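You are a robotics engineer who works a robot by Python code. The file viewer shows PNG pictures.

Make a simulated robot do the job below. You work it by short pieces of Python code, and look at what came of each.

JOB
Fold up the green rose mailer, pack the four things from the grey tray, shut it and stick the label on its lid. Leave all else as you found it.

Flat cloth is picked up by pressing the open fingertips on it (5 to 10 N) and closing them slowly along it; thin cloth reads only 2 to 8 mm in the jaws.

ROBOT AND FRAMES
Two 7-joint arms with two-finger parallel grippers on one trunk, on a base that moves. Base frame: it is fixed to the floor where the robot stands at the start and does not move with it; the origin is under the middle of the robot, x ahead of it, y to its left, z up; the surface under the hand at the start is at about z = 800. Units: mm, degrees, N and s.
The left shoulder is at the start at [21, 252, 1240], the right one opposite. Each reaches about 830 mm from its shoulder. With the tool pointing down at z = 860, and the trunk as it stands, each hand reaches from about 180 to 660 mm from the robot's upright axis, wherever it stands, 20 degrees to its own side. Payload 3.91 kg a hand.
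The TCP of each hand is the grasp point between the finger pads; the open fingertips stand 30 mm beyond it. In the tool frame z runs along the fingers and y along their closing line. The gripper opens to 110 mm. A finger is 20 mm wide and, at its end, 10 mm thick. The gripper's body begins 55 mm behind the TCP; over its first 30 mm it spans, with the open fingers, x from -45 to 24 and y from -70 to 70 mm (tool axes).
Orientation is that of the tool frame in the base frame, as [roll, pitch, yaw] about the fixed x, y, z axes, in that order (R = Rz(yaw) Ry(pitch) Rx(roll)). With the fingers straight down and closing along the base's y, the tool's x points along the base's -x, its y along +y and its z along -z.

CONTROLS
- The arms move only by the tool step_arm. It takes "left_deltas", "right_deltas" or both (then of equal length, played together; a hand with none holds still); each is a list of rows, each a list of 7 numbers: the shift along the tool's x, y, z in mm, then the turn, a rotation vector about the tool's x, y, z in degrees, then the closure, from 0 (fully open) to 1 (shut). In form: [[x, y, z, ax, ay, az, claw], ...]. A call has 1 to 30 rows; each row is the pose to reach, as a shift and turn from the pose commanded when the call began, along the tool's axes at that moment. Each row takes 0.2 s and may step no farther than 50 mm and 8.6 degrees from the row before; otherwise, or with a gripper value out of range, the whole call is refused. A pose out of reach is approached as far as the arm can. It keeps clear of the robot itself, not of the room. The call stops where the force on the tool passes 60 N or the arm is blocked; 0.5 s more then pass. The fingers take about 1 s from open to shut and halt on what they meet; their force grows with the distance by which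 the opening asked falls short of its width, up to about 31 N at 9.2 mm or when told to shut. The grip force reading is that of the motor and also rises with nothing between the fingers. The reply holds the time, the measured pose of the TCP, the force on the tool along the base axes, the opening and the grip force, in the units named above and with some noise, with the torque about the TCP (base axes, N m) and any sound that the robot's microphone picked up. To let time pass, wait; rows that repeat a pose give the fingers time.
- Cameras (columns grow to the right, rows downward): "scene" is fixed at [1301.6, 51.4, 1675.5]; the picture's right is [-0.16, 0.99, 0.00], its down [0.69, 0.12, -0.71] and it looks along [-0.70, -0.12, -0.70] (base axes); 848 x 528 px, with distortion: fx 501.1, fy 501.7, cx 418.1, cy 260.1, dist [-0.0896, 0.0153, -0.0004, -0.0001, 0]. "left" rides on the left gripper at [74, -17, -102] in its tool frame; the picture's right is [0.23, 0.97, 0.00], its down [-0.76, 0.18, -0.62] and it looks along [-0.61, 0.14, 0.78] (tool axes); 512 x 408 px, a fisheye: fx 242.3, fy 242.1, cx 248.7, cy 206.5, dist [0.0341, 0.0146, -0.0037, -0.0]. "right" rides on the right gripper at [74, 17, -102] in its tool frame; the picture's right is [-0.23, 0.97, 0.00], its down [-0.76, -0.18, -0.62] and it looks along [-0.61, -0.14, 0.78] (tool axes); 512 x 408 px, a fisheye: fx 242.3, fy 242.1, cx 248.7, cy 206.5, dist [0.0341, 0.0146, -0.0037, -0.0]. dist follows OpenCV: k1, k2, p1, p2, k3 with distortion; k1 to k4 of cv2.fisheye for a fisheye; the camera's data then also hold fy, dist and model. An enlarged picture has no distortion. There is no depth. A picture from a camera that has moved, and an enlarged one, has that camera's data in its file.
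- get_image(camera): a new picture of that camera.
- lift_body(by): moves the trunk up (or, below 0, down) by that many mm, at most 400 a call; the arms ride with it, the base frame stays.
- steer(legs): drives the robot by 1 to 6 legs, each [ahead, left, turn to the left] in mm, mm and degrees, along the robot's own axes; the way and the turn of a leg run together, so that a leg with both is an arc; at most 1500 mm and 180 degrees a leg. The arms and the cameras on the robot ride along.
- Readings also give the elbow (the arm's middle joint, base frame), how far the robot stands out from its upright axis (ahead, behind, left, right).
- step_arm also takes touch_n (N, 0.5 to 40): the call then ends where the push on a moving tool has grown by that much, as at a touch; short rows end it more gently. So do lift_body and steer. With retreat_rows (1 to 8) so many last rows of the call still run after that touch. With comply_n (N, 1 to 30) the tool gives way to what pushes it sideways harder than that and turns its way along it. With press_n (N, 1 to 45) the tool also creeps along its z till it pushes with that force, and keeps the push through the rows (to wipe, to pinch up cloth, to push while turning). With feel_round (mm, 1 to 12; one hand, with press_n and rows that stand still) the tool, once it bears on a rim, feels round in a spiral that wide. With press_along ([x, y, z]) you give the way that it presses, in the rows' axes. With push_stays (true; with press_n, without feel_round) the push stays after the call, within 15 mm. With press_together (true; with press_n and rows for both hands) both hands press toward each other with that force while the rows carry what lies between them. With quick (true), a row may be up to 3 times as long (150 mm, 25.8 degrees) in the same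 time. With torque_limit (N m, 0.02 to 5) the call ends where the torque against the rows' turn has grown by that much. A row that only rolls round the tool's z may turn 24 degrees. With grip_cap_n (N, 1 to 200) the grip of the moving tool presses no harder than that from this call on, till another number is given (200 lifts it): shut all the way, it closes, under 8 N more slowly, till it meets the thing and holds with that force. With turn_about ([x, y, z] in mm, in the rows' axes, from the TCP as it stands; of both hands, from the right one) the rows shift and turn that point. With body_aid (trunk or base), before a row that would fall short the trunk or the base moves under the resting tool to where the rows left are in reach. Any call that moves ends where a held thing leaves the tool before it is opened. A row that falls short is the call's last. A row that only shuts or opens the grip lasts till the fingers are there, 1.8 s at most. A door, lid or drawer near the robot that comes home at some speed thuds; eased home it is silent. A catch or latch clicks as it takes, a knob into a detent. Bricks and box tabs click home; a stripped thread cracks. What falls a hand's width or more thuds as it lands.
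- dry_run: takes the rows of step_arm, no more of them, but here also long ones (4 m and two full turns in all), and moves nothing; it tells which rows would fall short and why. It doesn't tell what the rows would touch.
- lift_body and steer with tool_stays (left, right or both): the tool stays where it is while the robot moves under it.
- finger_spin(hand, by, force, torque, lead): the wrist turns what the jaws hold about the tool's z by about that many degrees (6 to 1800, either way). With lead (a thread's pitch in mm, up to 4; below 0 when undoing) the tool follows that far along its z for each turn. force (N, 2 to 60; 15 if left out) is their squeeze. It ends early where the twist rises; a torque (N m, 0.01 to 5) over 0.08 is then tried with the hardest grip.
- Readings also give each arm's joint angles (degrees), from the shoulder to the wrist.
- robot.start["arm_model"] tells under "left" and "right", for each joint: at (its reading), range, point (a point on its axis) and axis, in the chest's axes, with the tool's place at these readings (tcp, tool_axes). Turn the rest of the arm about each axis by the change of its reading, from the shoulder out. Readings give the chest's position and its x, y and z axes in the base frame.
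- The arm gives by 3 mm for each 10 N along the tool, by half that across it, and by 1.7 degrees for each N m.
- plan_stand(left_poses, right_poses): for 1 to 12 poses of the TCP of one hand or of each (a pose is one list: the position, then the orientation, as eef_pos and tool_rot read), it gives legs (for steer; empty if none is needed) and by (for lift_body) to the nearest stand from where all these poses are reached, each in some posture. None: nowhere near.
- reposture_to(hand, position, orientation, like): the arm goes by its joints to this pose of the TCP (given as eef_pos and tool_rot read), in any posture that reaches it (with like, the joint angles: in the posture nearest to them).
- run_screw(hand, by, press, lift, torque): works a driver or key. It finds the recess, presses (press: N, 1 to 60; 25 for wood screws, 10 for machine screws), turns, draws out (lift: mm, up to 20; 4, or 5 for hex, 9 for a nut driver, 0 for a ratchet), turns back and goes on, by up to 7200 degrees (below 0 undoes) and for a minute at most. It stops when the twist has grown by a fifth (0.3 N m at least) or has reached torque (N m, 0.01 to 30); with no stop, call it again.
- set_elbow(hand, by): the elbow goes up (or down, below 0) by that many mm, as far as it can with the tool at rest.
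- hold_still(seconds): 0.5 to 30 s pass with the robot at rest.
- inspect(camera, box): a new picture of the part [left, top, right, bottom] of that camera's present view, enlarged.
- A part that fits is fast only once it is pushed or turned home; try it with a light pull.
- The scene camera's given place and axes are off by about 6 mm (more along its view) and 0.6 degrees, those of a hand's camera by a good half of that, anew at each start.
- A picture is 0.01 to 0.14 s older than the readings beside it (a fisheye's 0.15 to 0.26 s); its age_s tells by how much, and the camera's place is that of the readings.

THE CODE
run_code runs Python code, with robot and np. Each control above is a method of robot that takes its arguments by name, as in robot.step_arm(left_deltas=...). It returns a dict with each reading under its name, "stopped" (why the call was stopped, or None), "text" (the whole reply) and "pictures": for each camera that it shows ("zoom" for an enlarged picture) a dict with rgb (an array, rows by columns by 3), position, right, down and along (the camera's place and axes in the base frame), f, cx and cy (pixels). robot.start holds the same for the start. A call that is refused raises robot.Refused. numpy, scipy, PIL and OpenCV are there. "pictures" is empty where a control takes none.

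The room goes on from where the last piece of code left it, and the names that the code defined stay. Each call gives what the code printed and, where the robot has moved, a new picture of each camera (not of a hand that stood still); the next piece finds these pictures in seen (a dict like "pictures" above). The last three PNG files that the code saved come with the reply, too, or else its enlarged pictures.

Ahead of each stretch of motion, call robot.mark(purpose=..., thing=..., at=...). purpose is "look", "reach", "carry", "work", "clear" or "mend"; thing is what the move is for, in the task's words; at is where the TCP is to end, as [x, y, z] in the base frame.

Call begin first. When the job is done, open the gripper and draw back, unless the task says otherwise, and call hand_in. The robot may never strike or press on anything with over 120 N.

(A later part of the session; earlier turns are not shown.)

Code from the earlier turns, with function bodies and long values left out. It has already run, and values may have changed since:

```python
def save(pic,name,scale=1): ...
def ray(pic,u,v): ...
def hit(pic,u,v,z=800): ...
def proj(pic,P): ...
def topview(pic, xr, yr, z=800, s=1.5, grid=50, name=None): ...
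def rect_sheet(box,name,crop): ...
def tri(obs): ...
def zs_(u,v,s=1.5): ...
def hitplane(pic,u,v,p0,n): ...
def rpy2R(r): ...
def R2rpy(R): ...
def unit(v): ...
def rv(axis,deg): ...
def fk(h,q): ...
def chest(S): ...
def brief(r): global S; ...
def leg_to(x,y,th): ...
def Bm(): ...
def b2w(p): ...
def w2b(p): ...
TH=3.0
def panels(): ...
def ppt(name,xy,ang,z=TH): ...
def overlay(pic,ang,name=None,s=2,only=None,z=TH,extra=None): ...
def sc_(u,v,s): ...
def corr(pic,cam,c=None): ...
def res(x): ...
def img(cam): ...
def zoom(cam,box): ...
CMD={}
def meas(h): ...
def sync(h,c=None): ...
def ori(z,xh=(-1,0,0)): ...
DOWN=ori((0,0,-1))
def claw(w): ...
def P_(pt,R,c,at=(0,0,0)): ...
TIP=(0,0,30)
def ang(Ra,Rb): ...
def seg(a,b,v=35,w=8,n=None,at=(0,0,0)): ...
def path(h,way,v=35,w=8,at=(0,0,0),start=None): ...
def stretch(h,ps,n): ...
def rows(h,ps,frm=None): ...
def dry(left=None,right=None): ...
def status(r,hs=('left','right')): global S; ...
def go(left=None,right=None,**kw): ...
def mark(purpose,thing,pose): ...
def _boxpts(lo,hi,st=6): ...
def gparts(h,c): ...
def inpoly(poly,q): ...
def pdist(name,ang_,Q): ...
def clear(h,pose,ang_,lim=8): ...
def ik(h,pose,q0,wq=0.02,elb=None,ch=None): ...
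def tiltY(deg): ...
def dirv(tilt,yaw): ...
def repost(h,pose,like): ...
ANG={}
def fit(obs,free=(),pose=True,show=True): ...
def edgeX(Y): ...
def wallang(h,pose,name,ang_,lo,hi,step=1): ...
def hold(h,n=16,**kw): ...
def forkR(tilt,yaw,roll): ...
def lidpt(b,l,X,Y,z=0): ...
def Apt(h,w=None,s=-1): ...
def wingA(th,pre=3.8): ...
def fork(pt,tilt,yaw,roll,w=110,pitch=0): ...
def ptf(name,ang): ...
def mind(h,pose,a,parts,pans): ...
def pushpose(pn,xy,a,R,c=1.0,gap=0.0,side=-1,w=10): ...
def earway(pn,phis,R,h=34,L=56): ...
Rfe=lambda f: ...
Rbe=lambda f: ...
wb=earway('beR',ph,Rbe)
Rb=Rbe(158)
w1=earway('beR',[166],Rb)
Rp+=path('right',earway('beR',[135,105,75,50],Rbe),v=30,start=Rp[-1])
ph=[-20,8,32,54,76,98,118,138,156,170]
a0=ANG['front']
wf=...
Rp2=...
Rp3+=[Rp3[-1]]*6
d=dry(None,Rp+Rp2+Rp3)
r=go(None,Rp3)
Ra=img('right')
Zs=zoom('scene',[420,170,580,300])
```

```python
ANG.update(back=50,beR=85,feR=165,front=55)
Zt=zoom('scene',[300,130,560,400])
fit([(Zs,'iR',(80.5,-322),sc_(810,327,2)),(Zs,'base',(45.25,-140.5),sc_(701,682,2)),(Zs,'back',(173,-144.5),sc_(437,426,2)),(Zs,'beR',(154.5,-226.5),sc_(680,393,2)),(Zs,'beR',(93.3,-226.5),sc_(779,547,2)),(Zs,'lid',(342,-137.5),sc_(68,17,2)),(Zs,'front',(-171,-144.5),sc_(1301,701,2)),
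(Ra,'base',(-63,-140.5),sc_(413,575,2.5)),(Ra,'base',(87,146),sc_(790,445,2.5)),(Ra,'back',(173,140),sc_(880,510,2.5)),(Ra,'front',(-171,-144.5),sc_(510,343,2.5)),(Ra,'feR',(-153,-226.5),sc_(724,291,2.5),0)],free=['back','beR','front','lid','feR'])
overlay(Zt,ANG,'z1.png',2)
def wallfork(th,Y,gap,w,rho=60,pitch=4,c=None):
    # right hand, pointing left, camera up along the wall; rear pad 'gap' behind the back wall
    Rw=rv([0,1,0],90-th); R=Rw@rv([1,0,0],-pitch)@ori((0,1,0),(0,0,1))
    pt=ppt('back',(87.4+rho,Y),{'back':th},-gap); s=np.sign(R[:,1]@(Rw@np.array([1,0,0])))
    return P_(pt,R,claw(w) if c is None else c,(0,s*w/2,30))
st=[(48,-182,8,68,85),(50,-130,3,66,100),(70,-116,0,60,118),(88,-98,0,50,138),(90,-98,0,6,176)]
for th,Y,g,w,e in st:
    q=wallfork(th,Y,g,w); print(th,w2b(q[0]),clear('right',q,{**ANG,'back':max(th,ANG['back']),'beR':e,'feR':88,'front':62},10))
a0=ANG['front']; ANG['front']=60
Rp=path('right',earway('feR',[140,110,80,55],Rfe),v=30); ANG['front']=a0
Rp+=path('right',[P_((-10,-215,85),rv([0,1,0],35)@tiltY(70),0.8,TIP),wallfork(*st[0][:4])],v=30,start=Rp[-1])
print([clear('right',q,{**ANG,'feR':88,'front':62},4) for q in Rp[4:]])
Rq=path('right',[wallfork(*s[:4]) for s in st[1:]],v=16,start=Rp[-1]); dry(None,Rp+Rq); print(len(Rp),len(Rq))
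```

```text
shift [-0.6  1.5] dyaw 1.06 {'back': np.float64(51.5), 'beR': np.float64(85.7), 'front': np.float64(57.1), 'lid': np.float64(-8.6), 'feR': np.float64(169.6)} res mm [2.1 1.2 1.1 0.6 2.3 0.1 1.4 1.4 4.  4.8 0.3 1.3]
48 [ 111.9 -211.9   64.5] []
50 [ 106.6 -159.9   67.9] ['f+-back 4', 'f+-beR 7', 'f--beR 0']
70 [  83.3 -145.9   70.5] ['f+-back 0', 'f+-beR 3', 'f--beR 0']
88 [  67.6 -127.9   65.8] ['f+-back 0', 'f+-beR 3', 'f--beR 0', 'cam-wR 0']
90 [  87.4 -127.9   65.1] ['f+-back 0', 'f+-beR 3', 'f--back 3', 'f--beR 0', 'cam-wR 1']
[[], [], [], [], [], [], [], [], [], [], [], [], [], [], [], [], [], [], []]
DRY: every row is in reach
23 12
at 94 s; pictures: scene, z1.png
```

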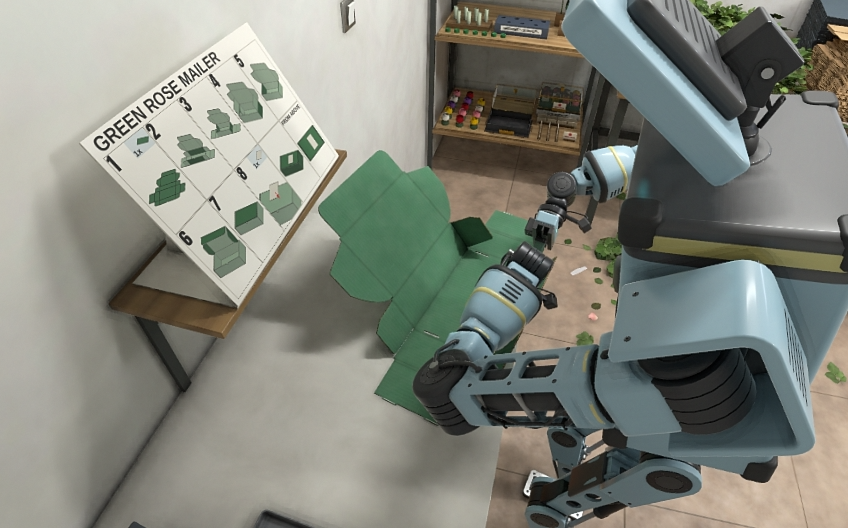

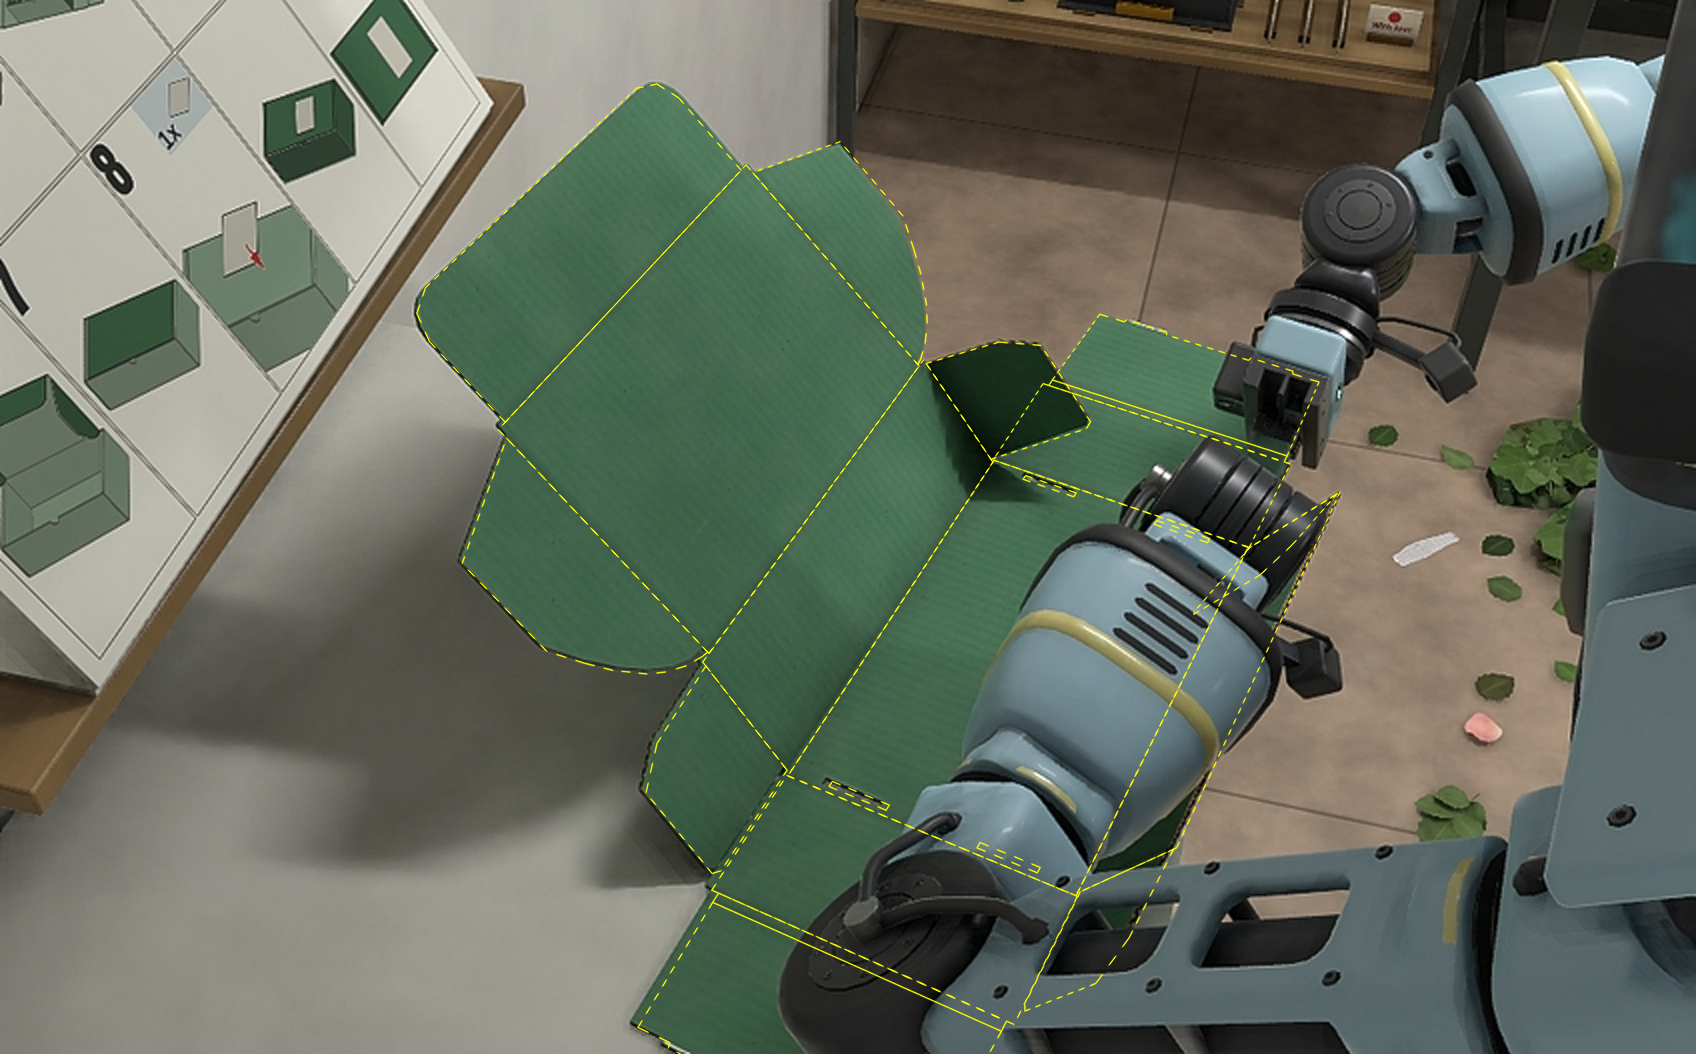

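```python
mark('reach','back wall of the mailer',wallfork(90,-100,0,6))
r=go(None,Rp)
ANG.update(feR=88,front=62,back=50)
Ra=img('right'); Zs=zoom('scene',[420,170,580,300]); overlay(Ra,ANG,'z1.png',2.5); overlay(Zs,ANG,'z2.png',2);
```

```text
t=98.8 stopped: None {'left_still pressing with': 26, "right joints allow a turn about the tool's z of": [70.0, -280.0]}
   right tcp(box) [ 113.1 -212.3   64.8] tip [ 111.5 -182.4   63.4] F(box) [-0.5  0.   0.9] w 68.1 g 0.0 dev [ 1.2 -0.4  0.3] 0.5 q [  51.   37.  -45.   29.  142. -103.  101.]
at 99 s; pictures: scene, right, z1.png, z2.png
```

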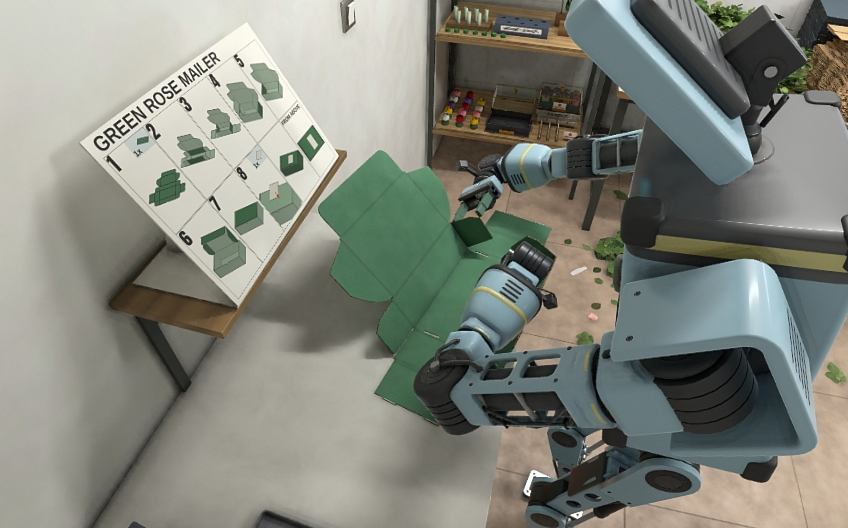

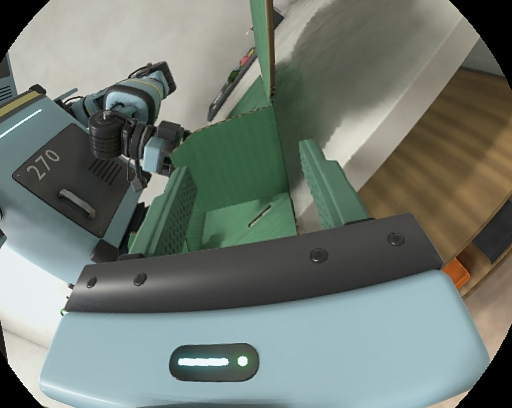

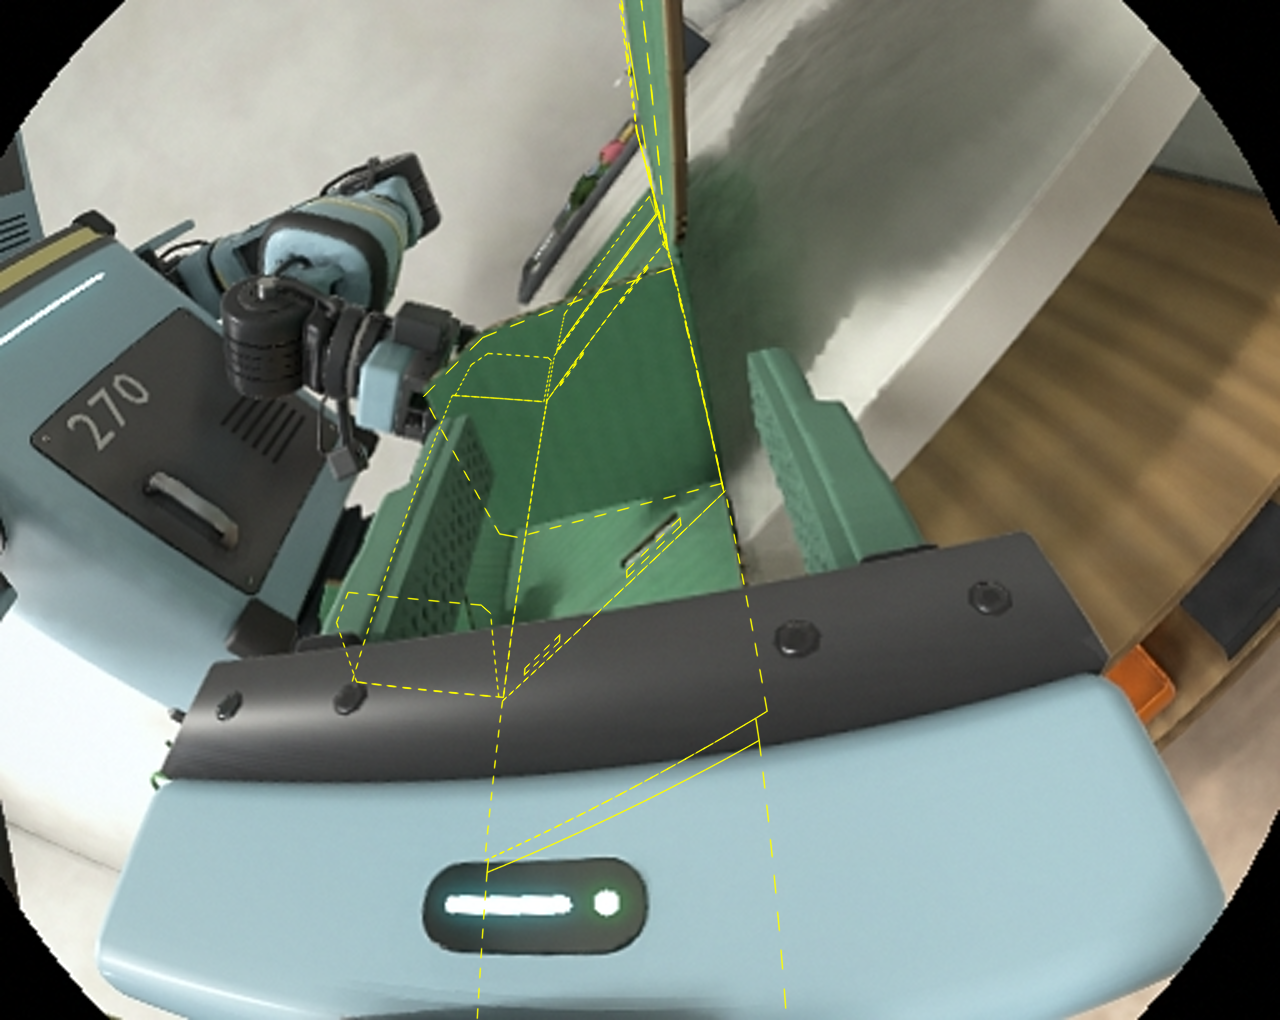

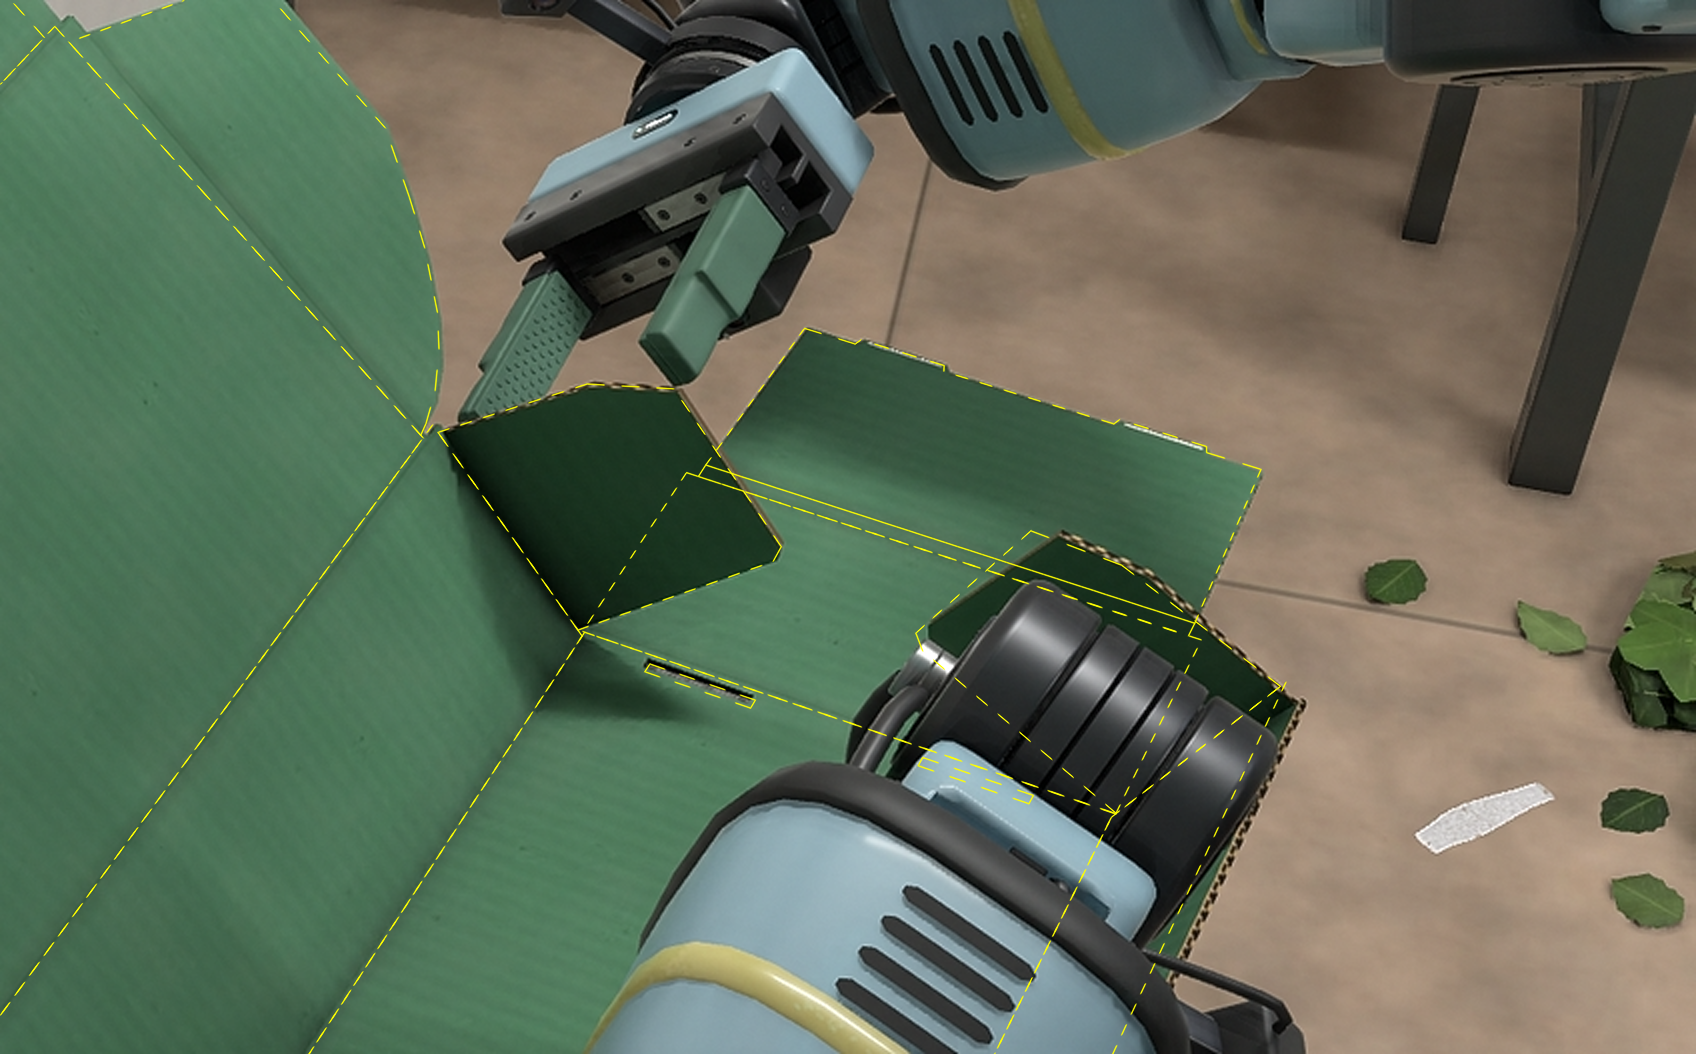

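```python
ANG.update(front=57)
st=[(50,-132,3,66),(70,-118,0,60),(88,-101,0,50),(90,-100,0,24),(90,-100,0,6)]
Rq=path('right',[wallfork(*s,rho=58,pitch=3) for s in st],v=14)
q=Rq[-1]; Rq+=[(q[0],q[1],1.0)]*3
d=dry(None,Rq)
if 'every row' in d['text']:
    mark('work','back wall of the mailer',Rq[-1])
    r=go(None,Rq); print(np.array(r['right_mean force'])@Bm(),np.array(r['right_ft_torque'])@Bm()*100)
    ANG.update(back=90,beR=177)
    Ra=img('right'); Zs=zoom('scene',[330,110,590,420]); overlay(Ra,ANG,'z1.png',2.5); overlay(Zs,ANG,'z2.png',2);
```

```text
DRY: every row is in reach
t=107.1 stopped: None {'left_mean force': [1.34, 3.05, 25.42], 'left_still pressing with': 26, 'right_mean force': [-4.19, 1.2, 0.92], "right joints allow a turn about the tool's z of": [110.0, -250.0]}
   right tcp(box) [  85.6 -132.6   65.4] tip [  85.7 -102.6   63.8] F(box) [ 0.5 -4.5 -0.2] w 8.7 g 7.0 dev [-1.8 -2.6  2.9] 0.1 q [ 34.  40. -34.  62. 139. -82.  69.]
[ 0.2 -4.4  0.9] [4.4 2.5 1. ]
at 107 s; pictures: scene, right, z1.png, z2.png
```

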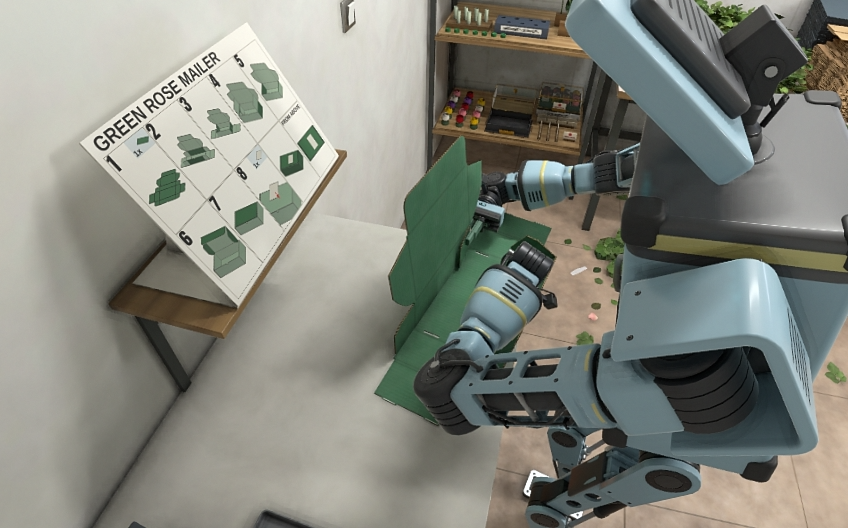

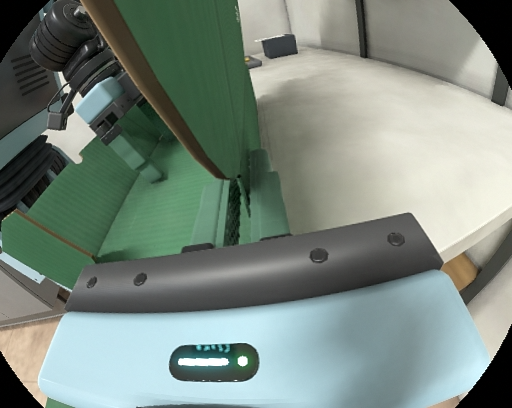

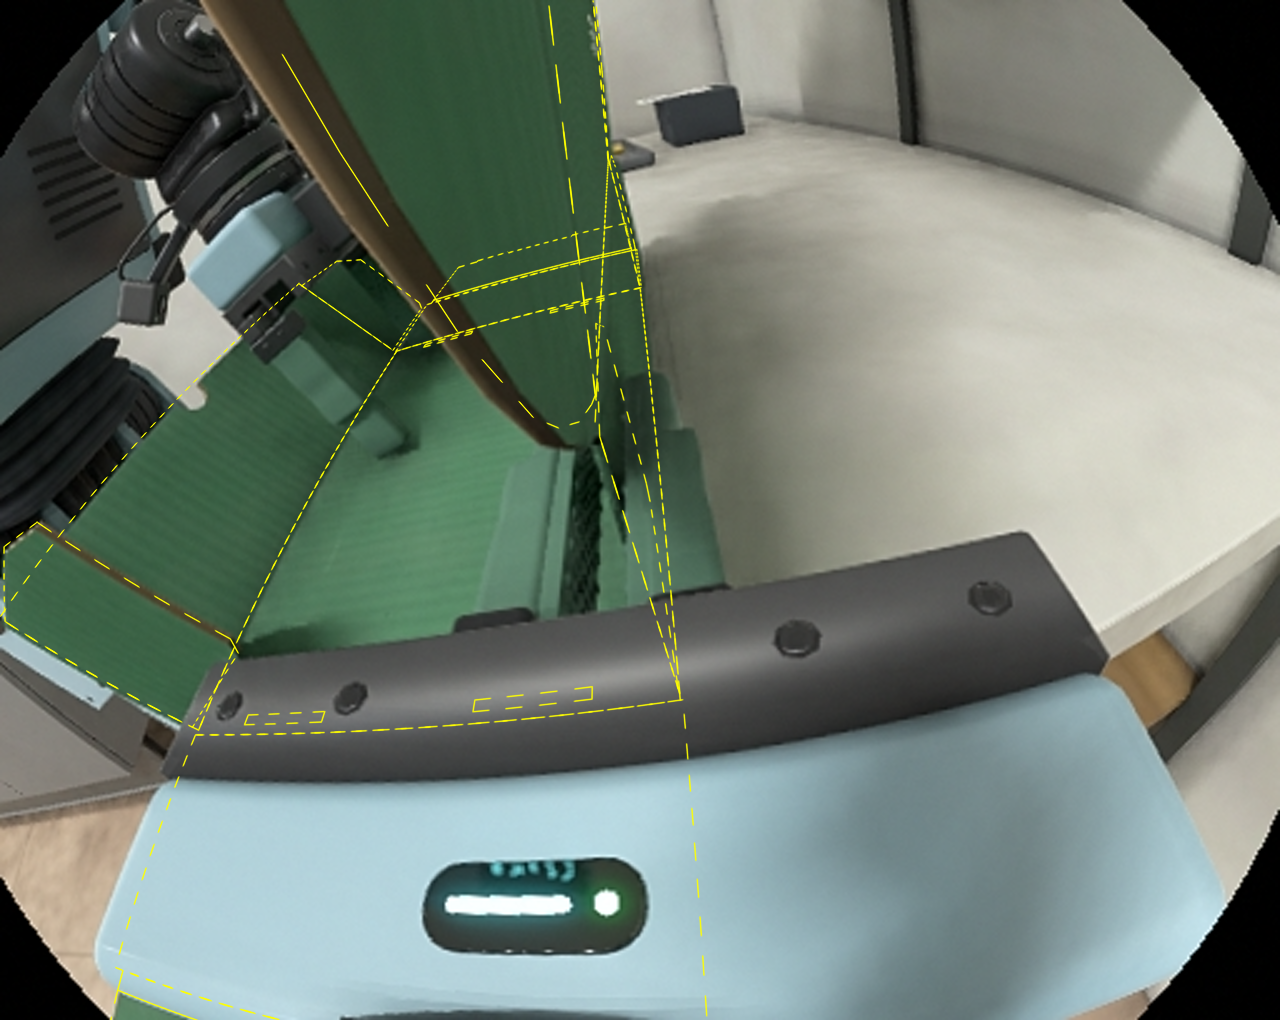

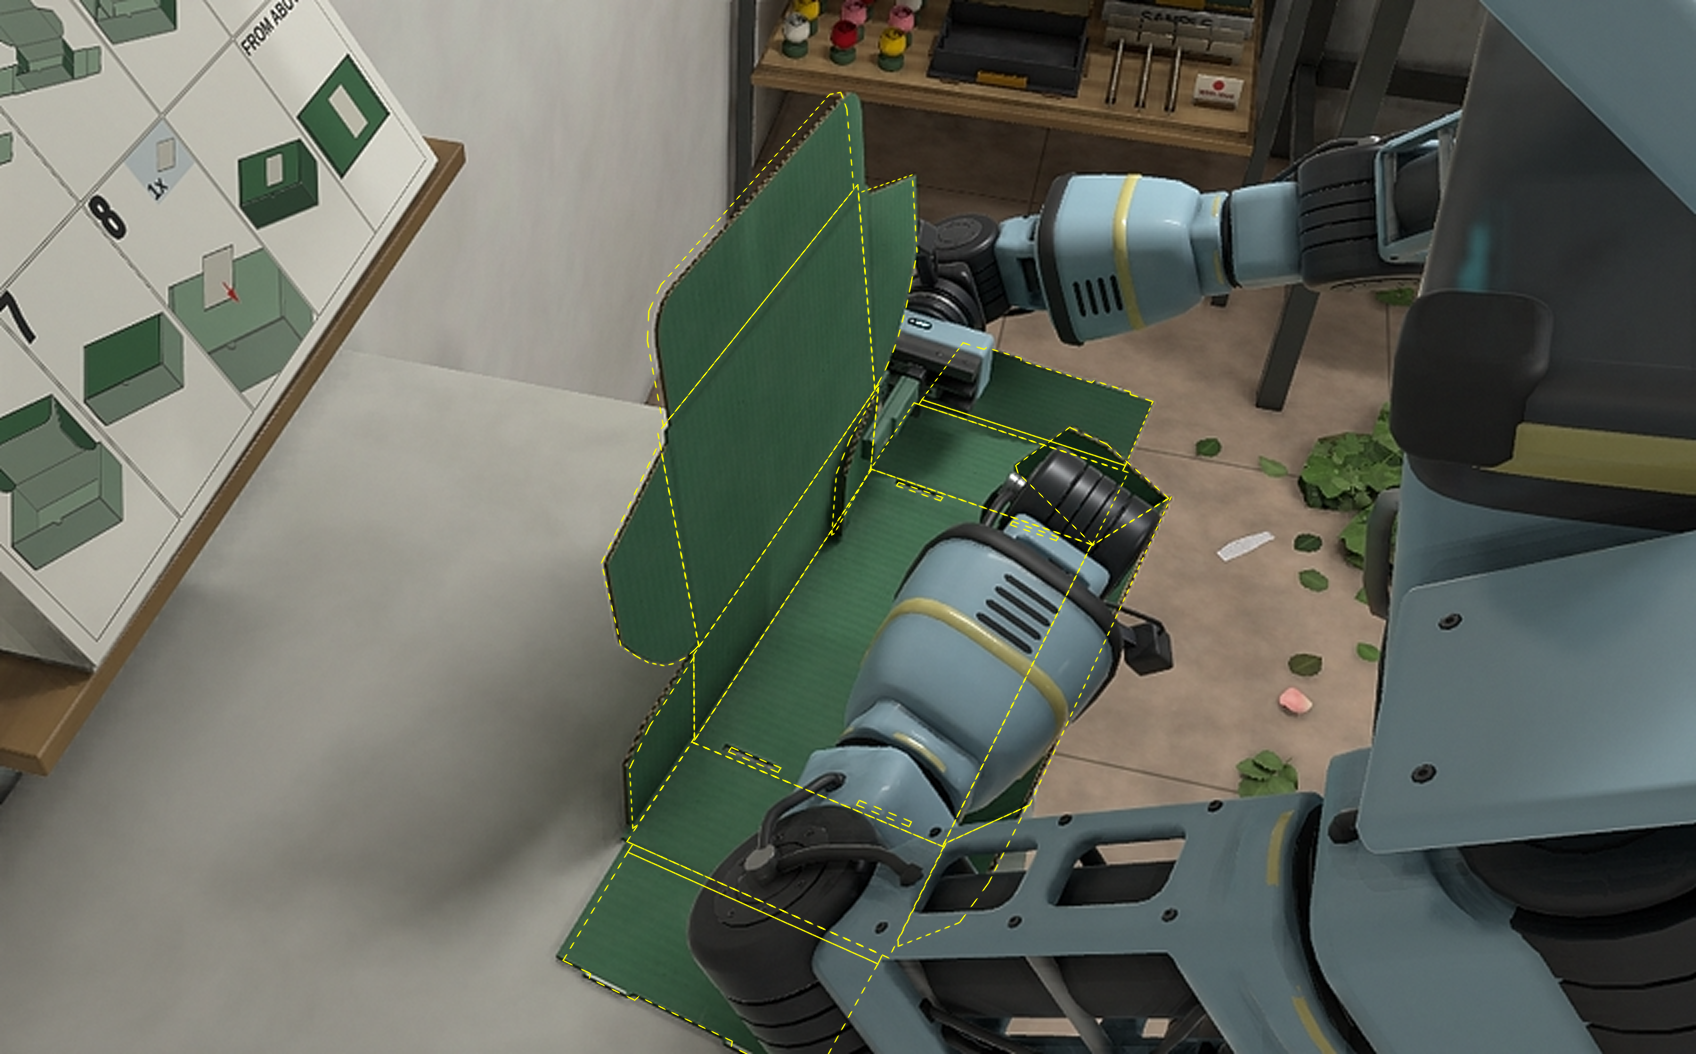

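```python
r=robot.hold_still(seconds=0.5); status(r); print(np.array(r['right_mean force'])@Bm())
save(zoom('right',[190,130,310,250]),'z1.png',1.5); save(zoom('scene',[455,190,525,270]),'z2.png',1.5)
```

```text
t=107.6 stopped: None {'left_mean force': [1.16, 3.13, 25.36], 'left_still pressing with': 26, 'right_mean force': [-4.35, 0.77, 1.14]}
   left tcp(box) [-52.3  68.4  33.8] tip [-43.6  69.1   5.1] F(box) [-3.  -0.3 26.1] w 109.6 g 0.0 dev [-1.8 -3.1  0.1] 0.7 q [ 63.   4. -95. 103.  33. -95. 100.]
   right tcp(box) [  85.6 -132.6   65.4] tip [  85.7 -102.6   63.8] F(box) [ 0.4 -3.8  0.8] w 8.7 g 7.1 dev [-1.8 -2.6  2.9] 0.1 q [ 34.  40. -34.  62. 139. -82.  69.]
[ 0.7 -4.4  1.1]
at 108 s; pictures: scene, z1.png, z2.png
```

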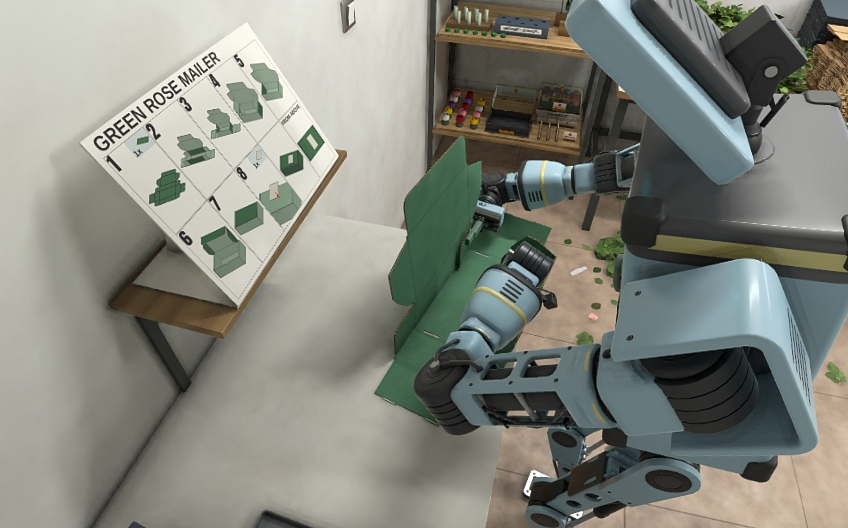

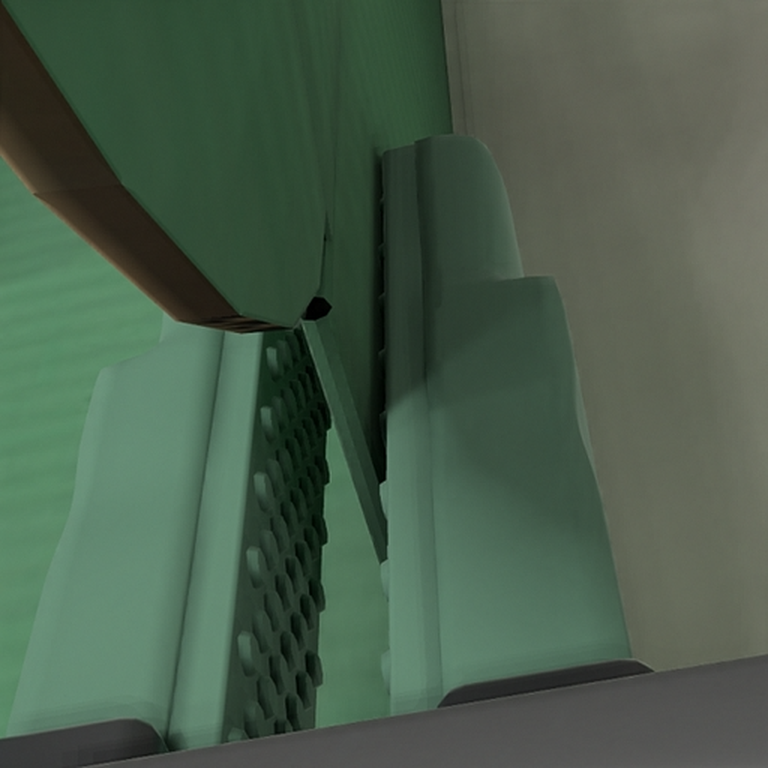

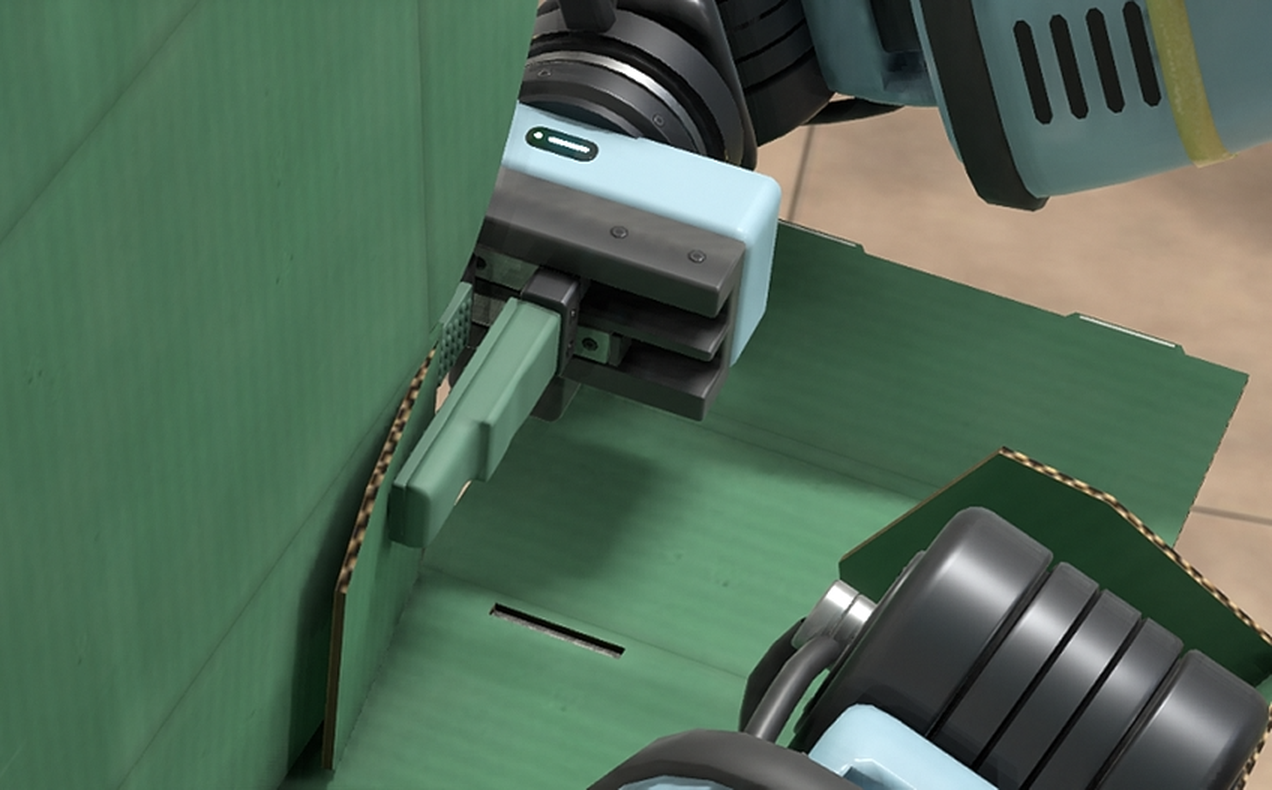

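```python
print(CMD['right'][2], rows('right',[CMD['right']]))
r=go(None,[CMD['right']]*3,grip_cap_n=26); print(np.array(r['right_mean force'])@Bm())
```

```text
1.0 [[0.0, 0.0, 0.0, 0.0, 0.0, 0.0, 1.0]]
t=108.3 stopped: None {'left_mean force': [1.35, 2.98, 25.48], 'left_still pressing with': 26, 'right_mean force': [-4.41, 1.53, 1.1], "right joints allow a turn about the tool's z of": [110.0, -250.0]}
   right tcp(box) [  85.7 -132.5   65.4] tip [  85.6 -102.5   63.8] F(box) [-0.2 -5.   3.2] w 8.2 g 24.0 dev [-1.7 -2.5  2.9] 0.2 q [ 34.  40. -34.  62. 139. -82.  69.]
[-0.  -4.7  1.1]
at 108 s; pictures: scene
```

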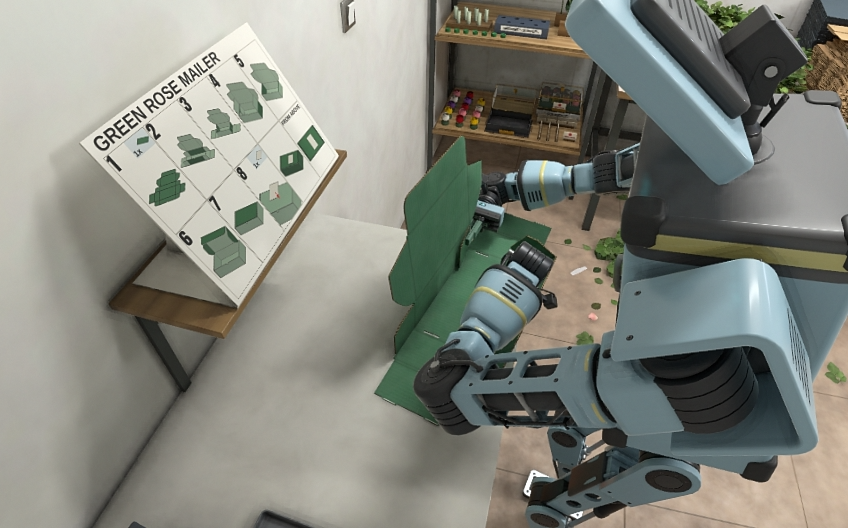

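```python
def rotpose(pose,axis,pt,deg):
    Rw=Bm()@rv(axis,deg)@Bm().T; P=b2w(pt); return (P+Rw@(pose[0]-P),Rw@pose[1],pose[2])
def forkL(tilt,yaw,roll): return rv([0,1,0],-roll)@rv([0,0,1],-yaw)@rv([1,0,0],-tilt)@DOWN   # mirror of forkR
ANG.update(back=84,lid=-8,beR=174,feR=88,front=57)
sync('right')
Rhold=rotpose(CMD['right'],[0,1,0],(87.4,0,TH),6)
LRbe=lambda f: forkL(57,np.interp(f,[0,60,110,160],[3,0,-12,-28]),0)
LRfe=lambda f: forkL(60,np.interp(f,[0,90,155],[-15,-5,0]),np.interp(f,[0,90,155],[15,8,0]))
phb=[-20,8,32,54,76,98,118,138,156,168]
wb=earway('beL',phb,LRbe)
for f,q in zip(phb,wb): print('b',f,w2b(q[0]+30*q[1][:,2]),clear('left',q,{**ANG,'beL':max(f,0)},5))
sync('left'); p,R,c=CMD['left']; CMD['left']=(p-np.array([0,0,6]),R,c)
La_=path('left',[P_((-40,72,60),rv([0,1,0],-12)@DOWN,0.2,TIP),P_((-25,100,105),forkL(15,0,8),0.7,TIP),P_((40,225,85),forkL(45,0,3),1,TIP),P_((108,256,45),forkL(57,0,0),1,TIP),P_((128,232,36),LRbe(0),1,TIP)],v=36)
print([clear('left',q,ANG,5) for q in La_])
Lb_=path('left',wb,v=24,start=La_[-1]); Lb_+=[Lb_[-1]]*5
dry(La_,path('right',[Rhold])); dry(La_+Lb_); print(len(La_),len(Lb_))
```

```text
b -20 [122.4 193.3  33.5] []
b 8 [ 97.7 202.7  36.1] ['f+-beL 2', 'f--beL 0']
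b 32 [ 74.2 200.7  38.5] ['f+-beL 4', 'f--beL 0']
b 54 [ 54.  189.2  40.7] ['f+-beL 5', 'f--beL 0']
b 76 [ 39.7 169.9  42.2] ['f--beL 0']
b 98 [ 34.7 145.9  42.7] ['f--beL 0']
b 118 [ 37.1 127.9  42.4] ['f+-beL 5', 'f--beL 0']
b 138 [ 45.1 111.5  41.6] ['f+-beL 4', 'f--beL 0']
b 156 [56.8 99.2 40.4] ['f+-beL 3', 'f--beL 0']
b 168 [66.5 93.2 39.3] ['f+-beL 3', 'f--beL 0']
[[], [], [], [], [], [], [], [], [], [], [], [], []]
DRY: every row is in reach
DRY: every row is in reach
13 20
at 108 s; pictures: scene
```

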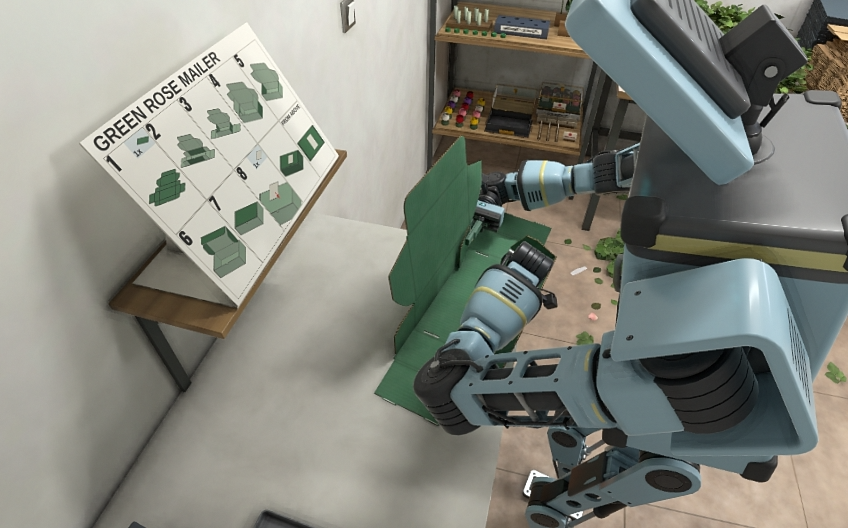

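```python
mark('reach','left back ear of the mailer',La_[-1])
r=go(La_,path('right',[Rhold]))
La=img('left'); Zs=zoom('scene',[330,200,570,440]); overlay(La,ANG,'z1.png',2.5); overlay(Zs,ANG,'z2.png',2);
```

```text
t=111.5 stopped: None {"left joints allow a turn about the tool's z of": [170.0, -190.0], "right joints allow a turn about the tool's z of": [110.0, -250.0]}
   left tcp(box) [128.3 260.1  45. ] tip [127.2 234.9  28.7] F(box) [-0.4 -0.1 -0.9] w 0.3 g 23.5 dev [-1.   2.9 -7.3] 0.6 q [ 55.  31. -57.  66. 111. -65.   2.]
   right tcp(box) [  95.5 -130.1   64. ] tip [  95.1 -100.2   62.7] F(box) [ 0.6 -2.2  5. ] w 8.1 g 24.0 dev [ 3.2  2.3 -1.2] 0.6 q [ 37.  39. -36.  59. 139. -84.  74.]
at 111 s; pictures: scene, right, left, z1.png, z2.png
```

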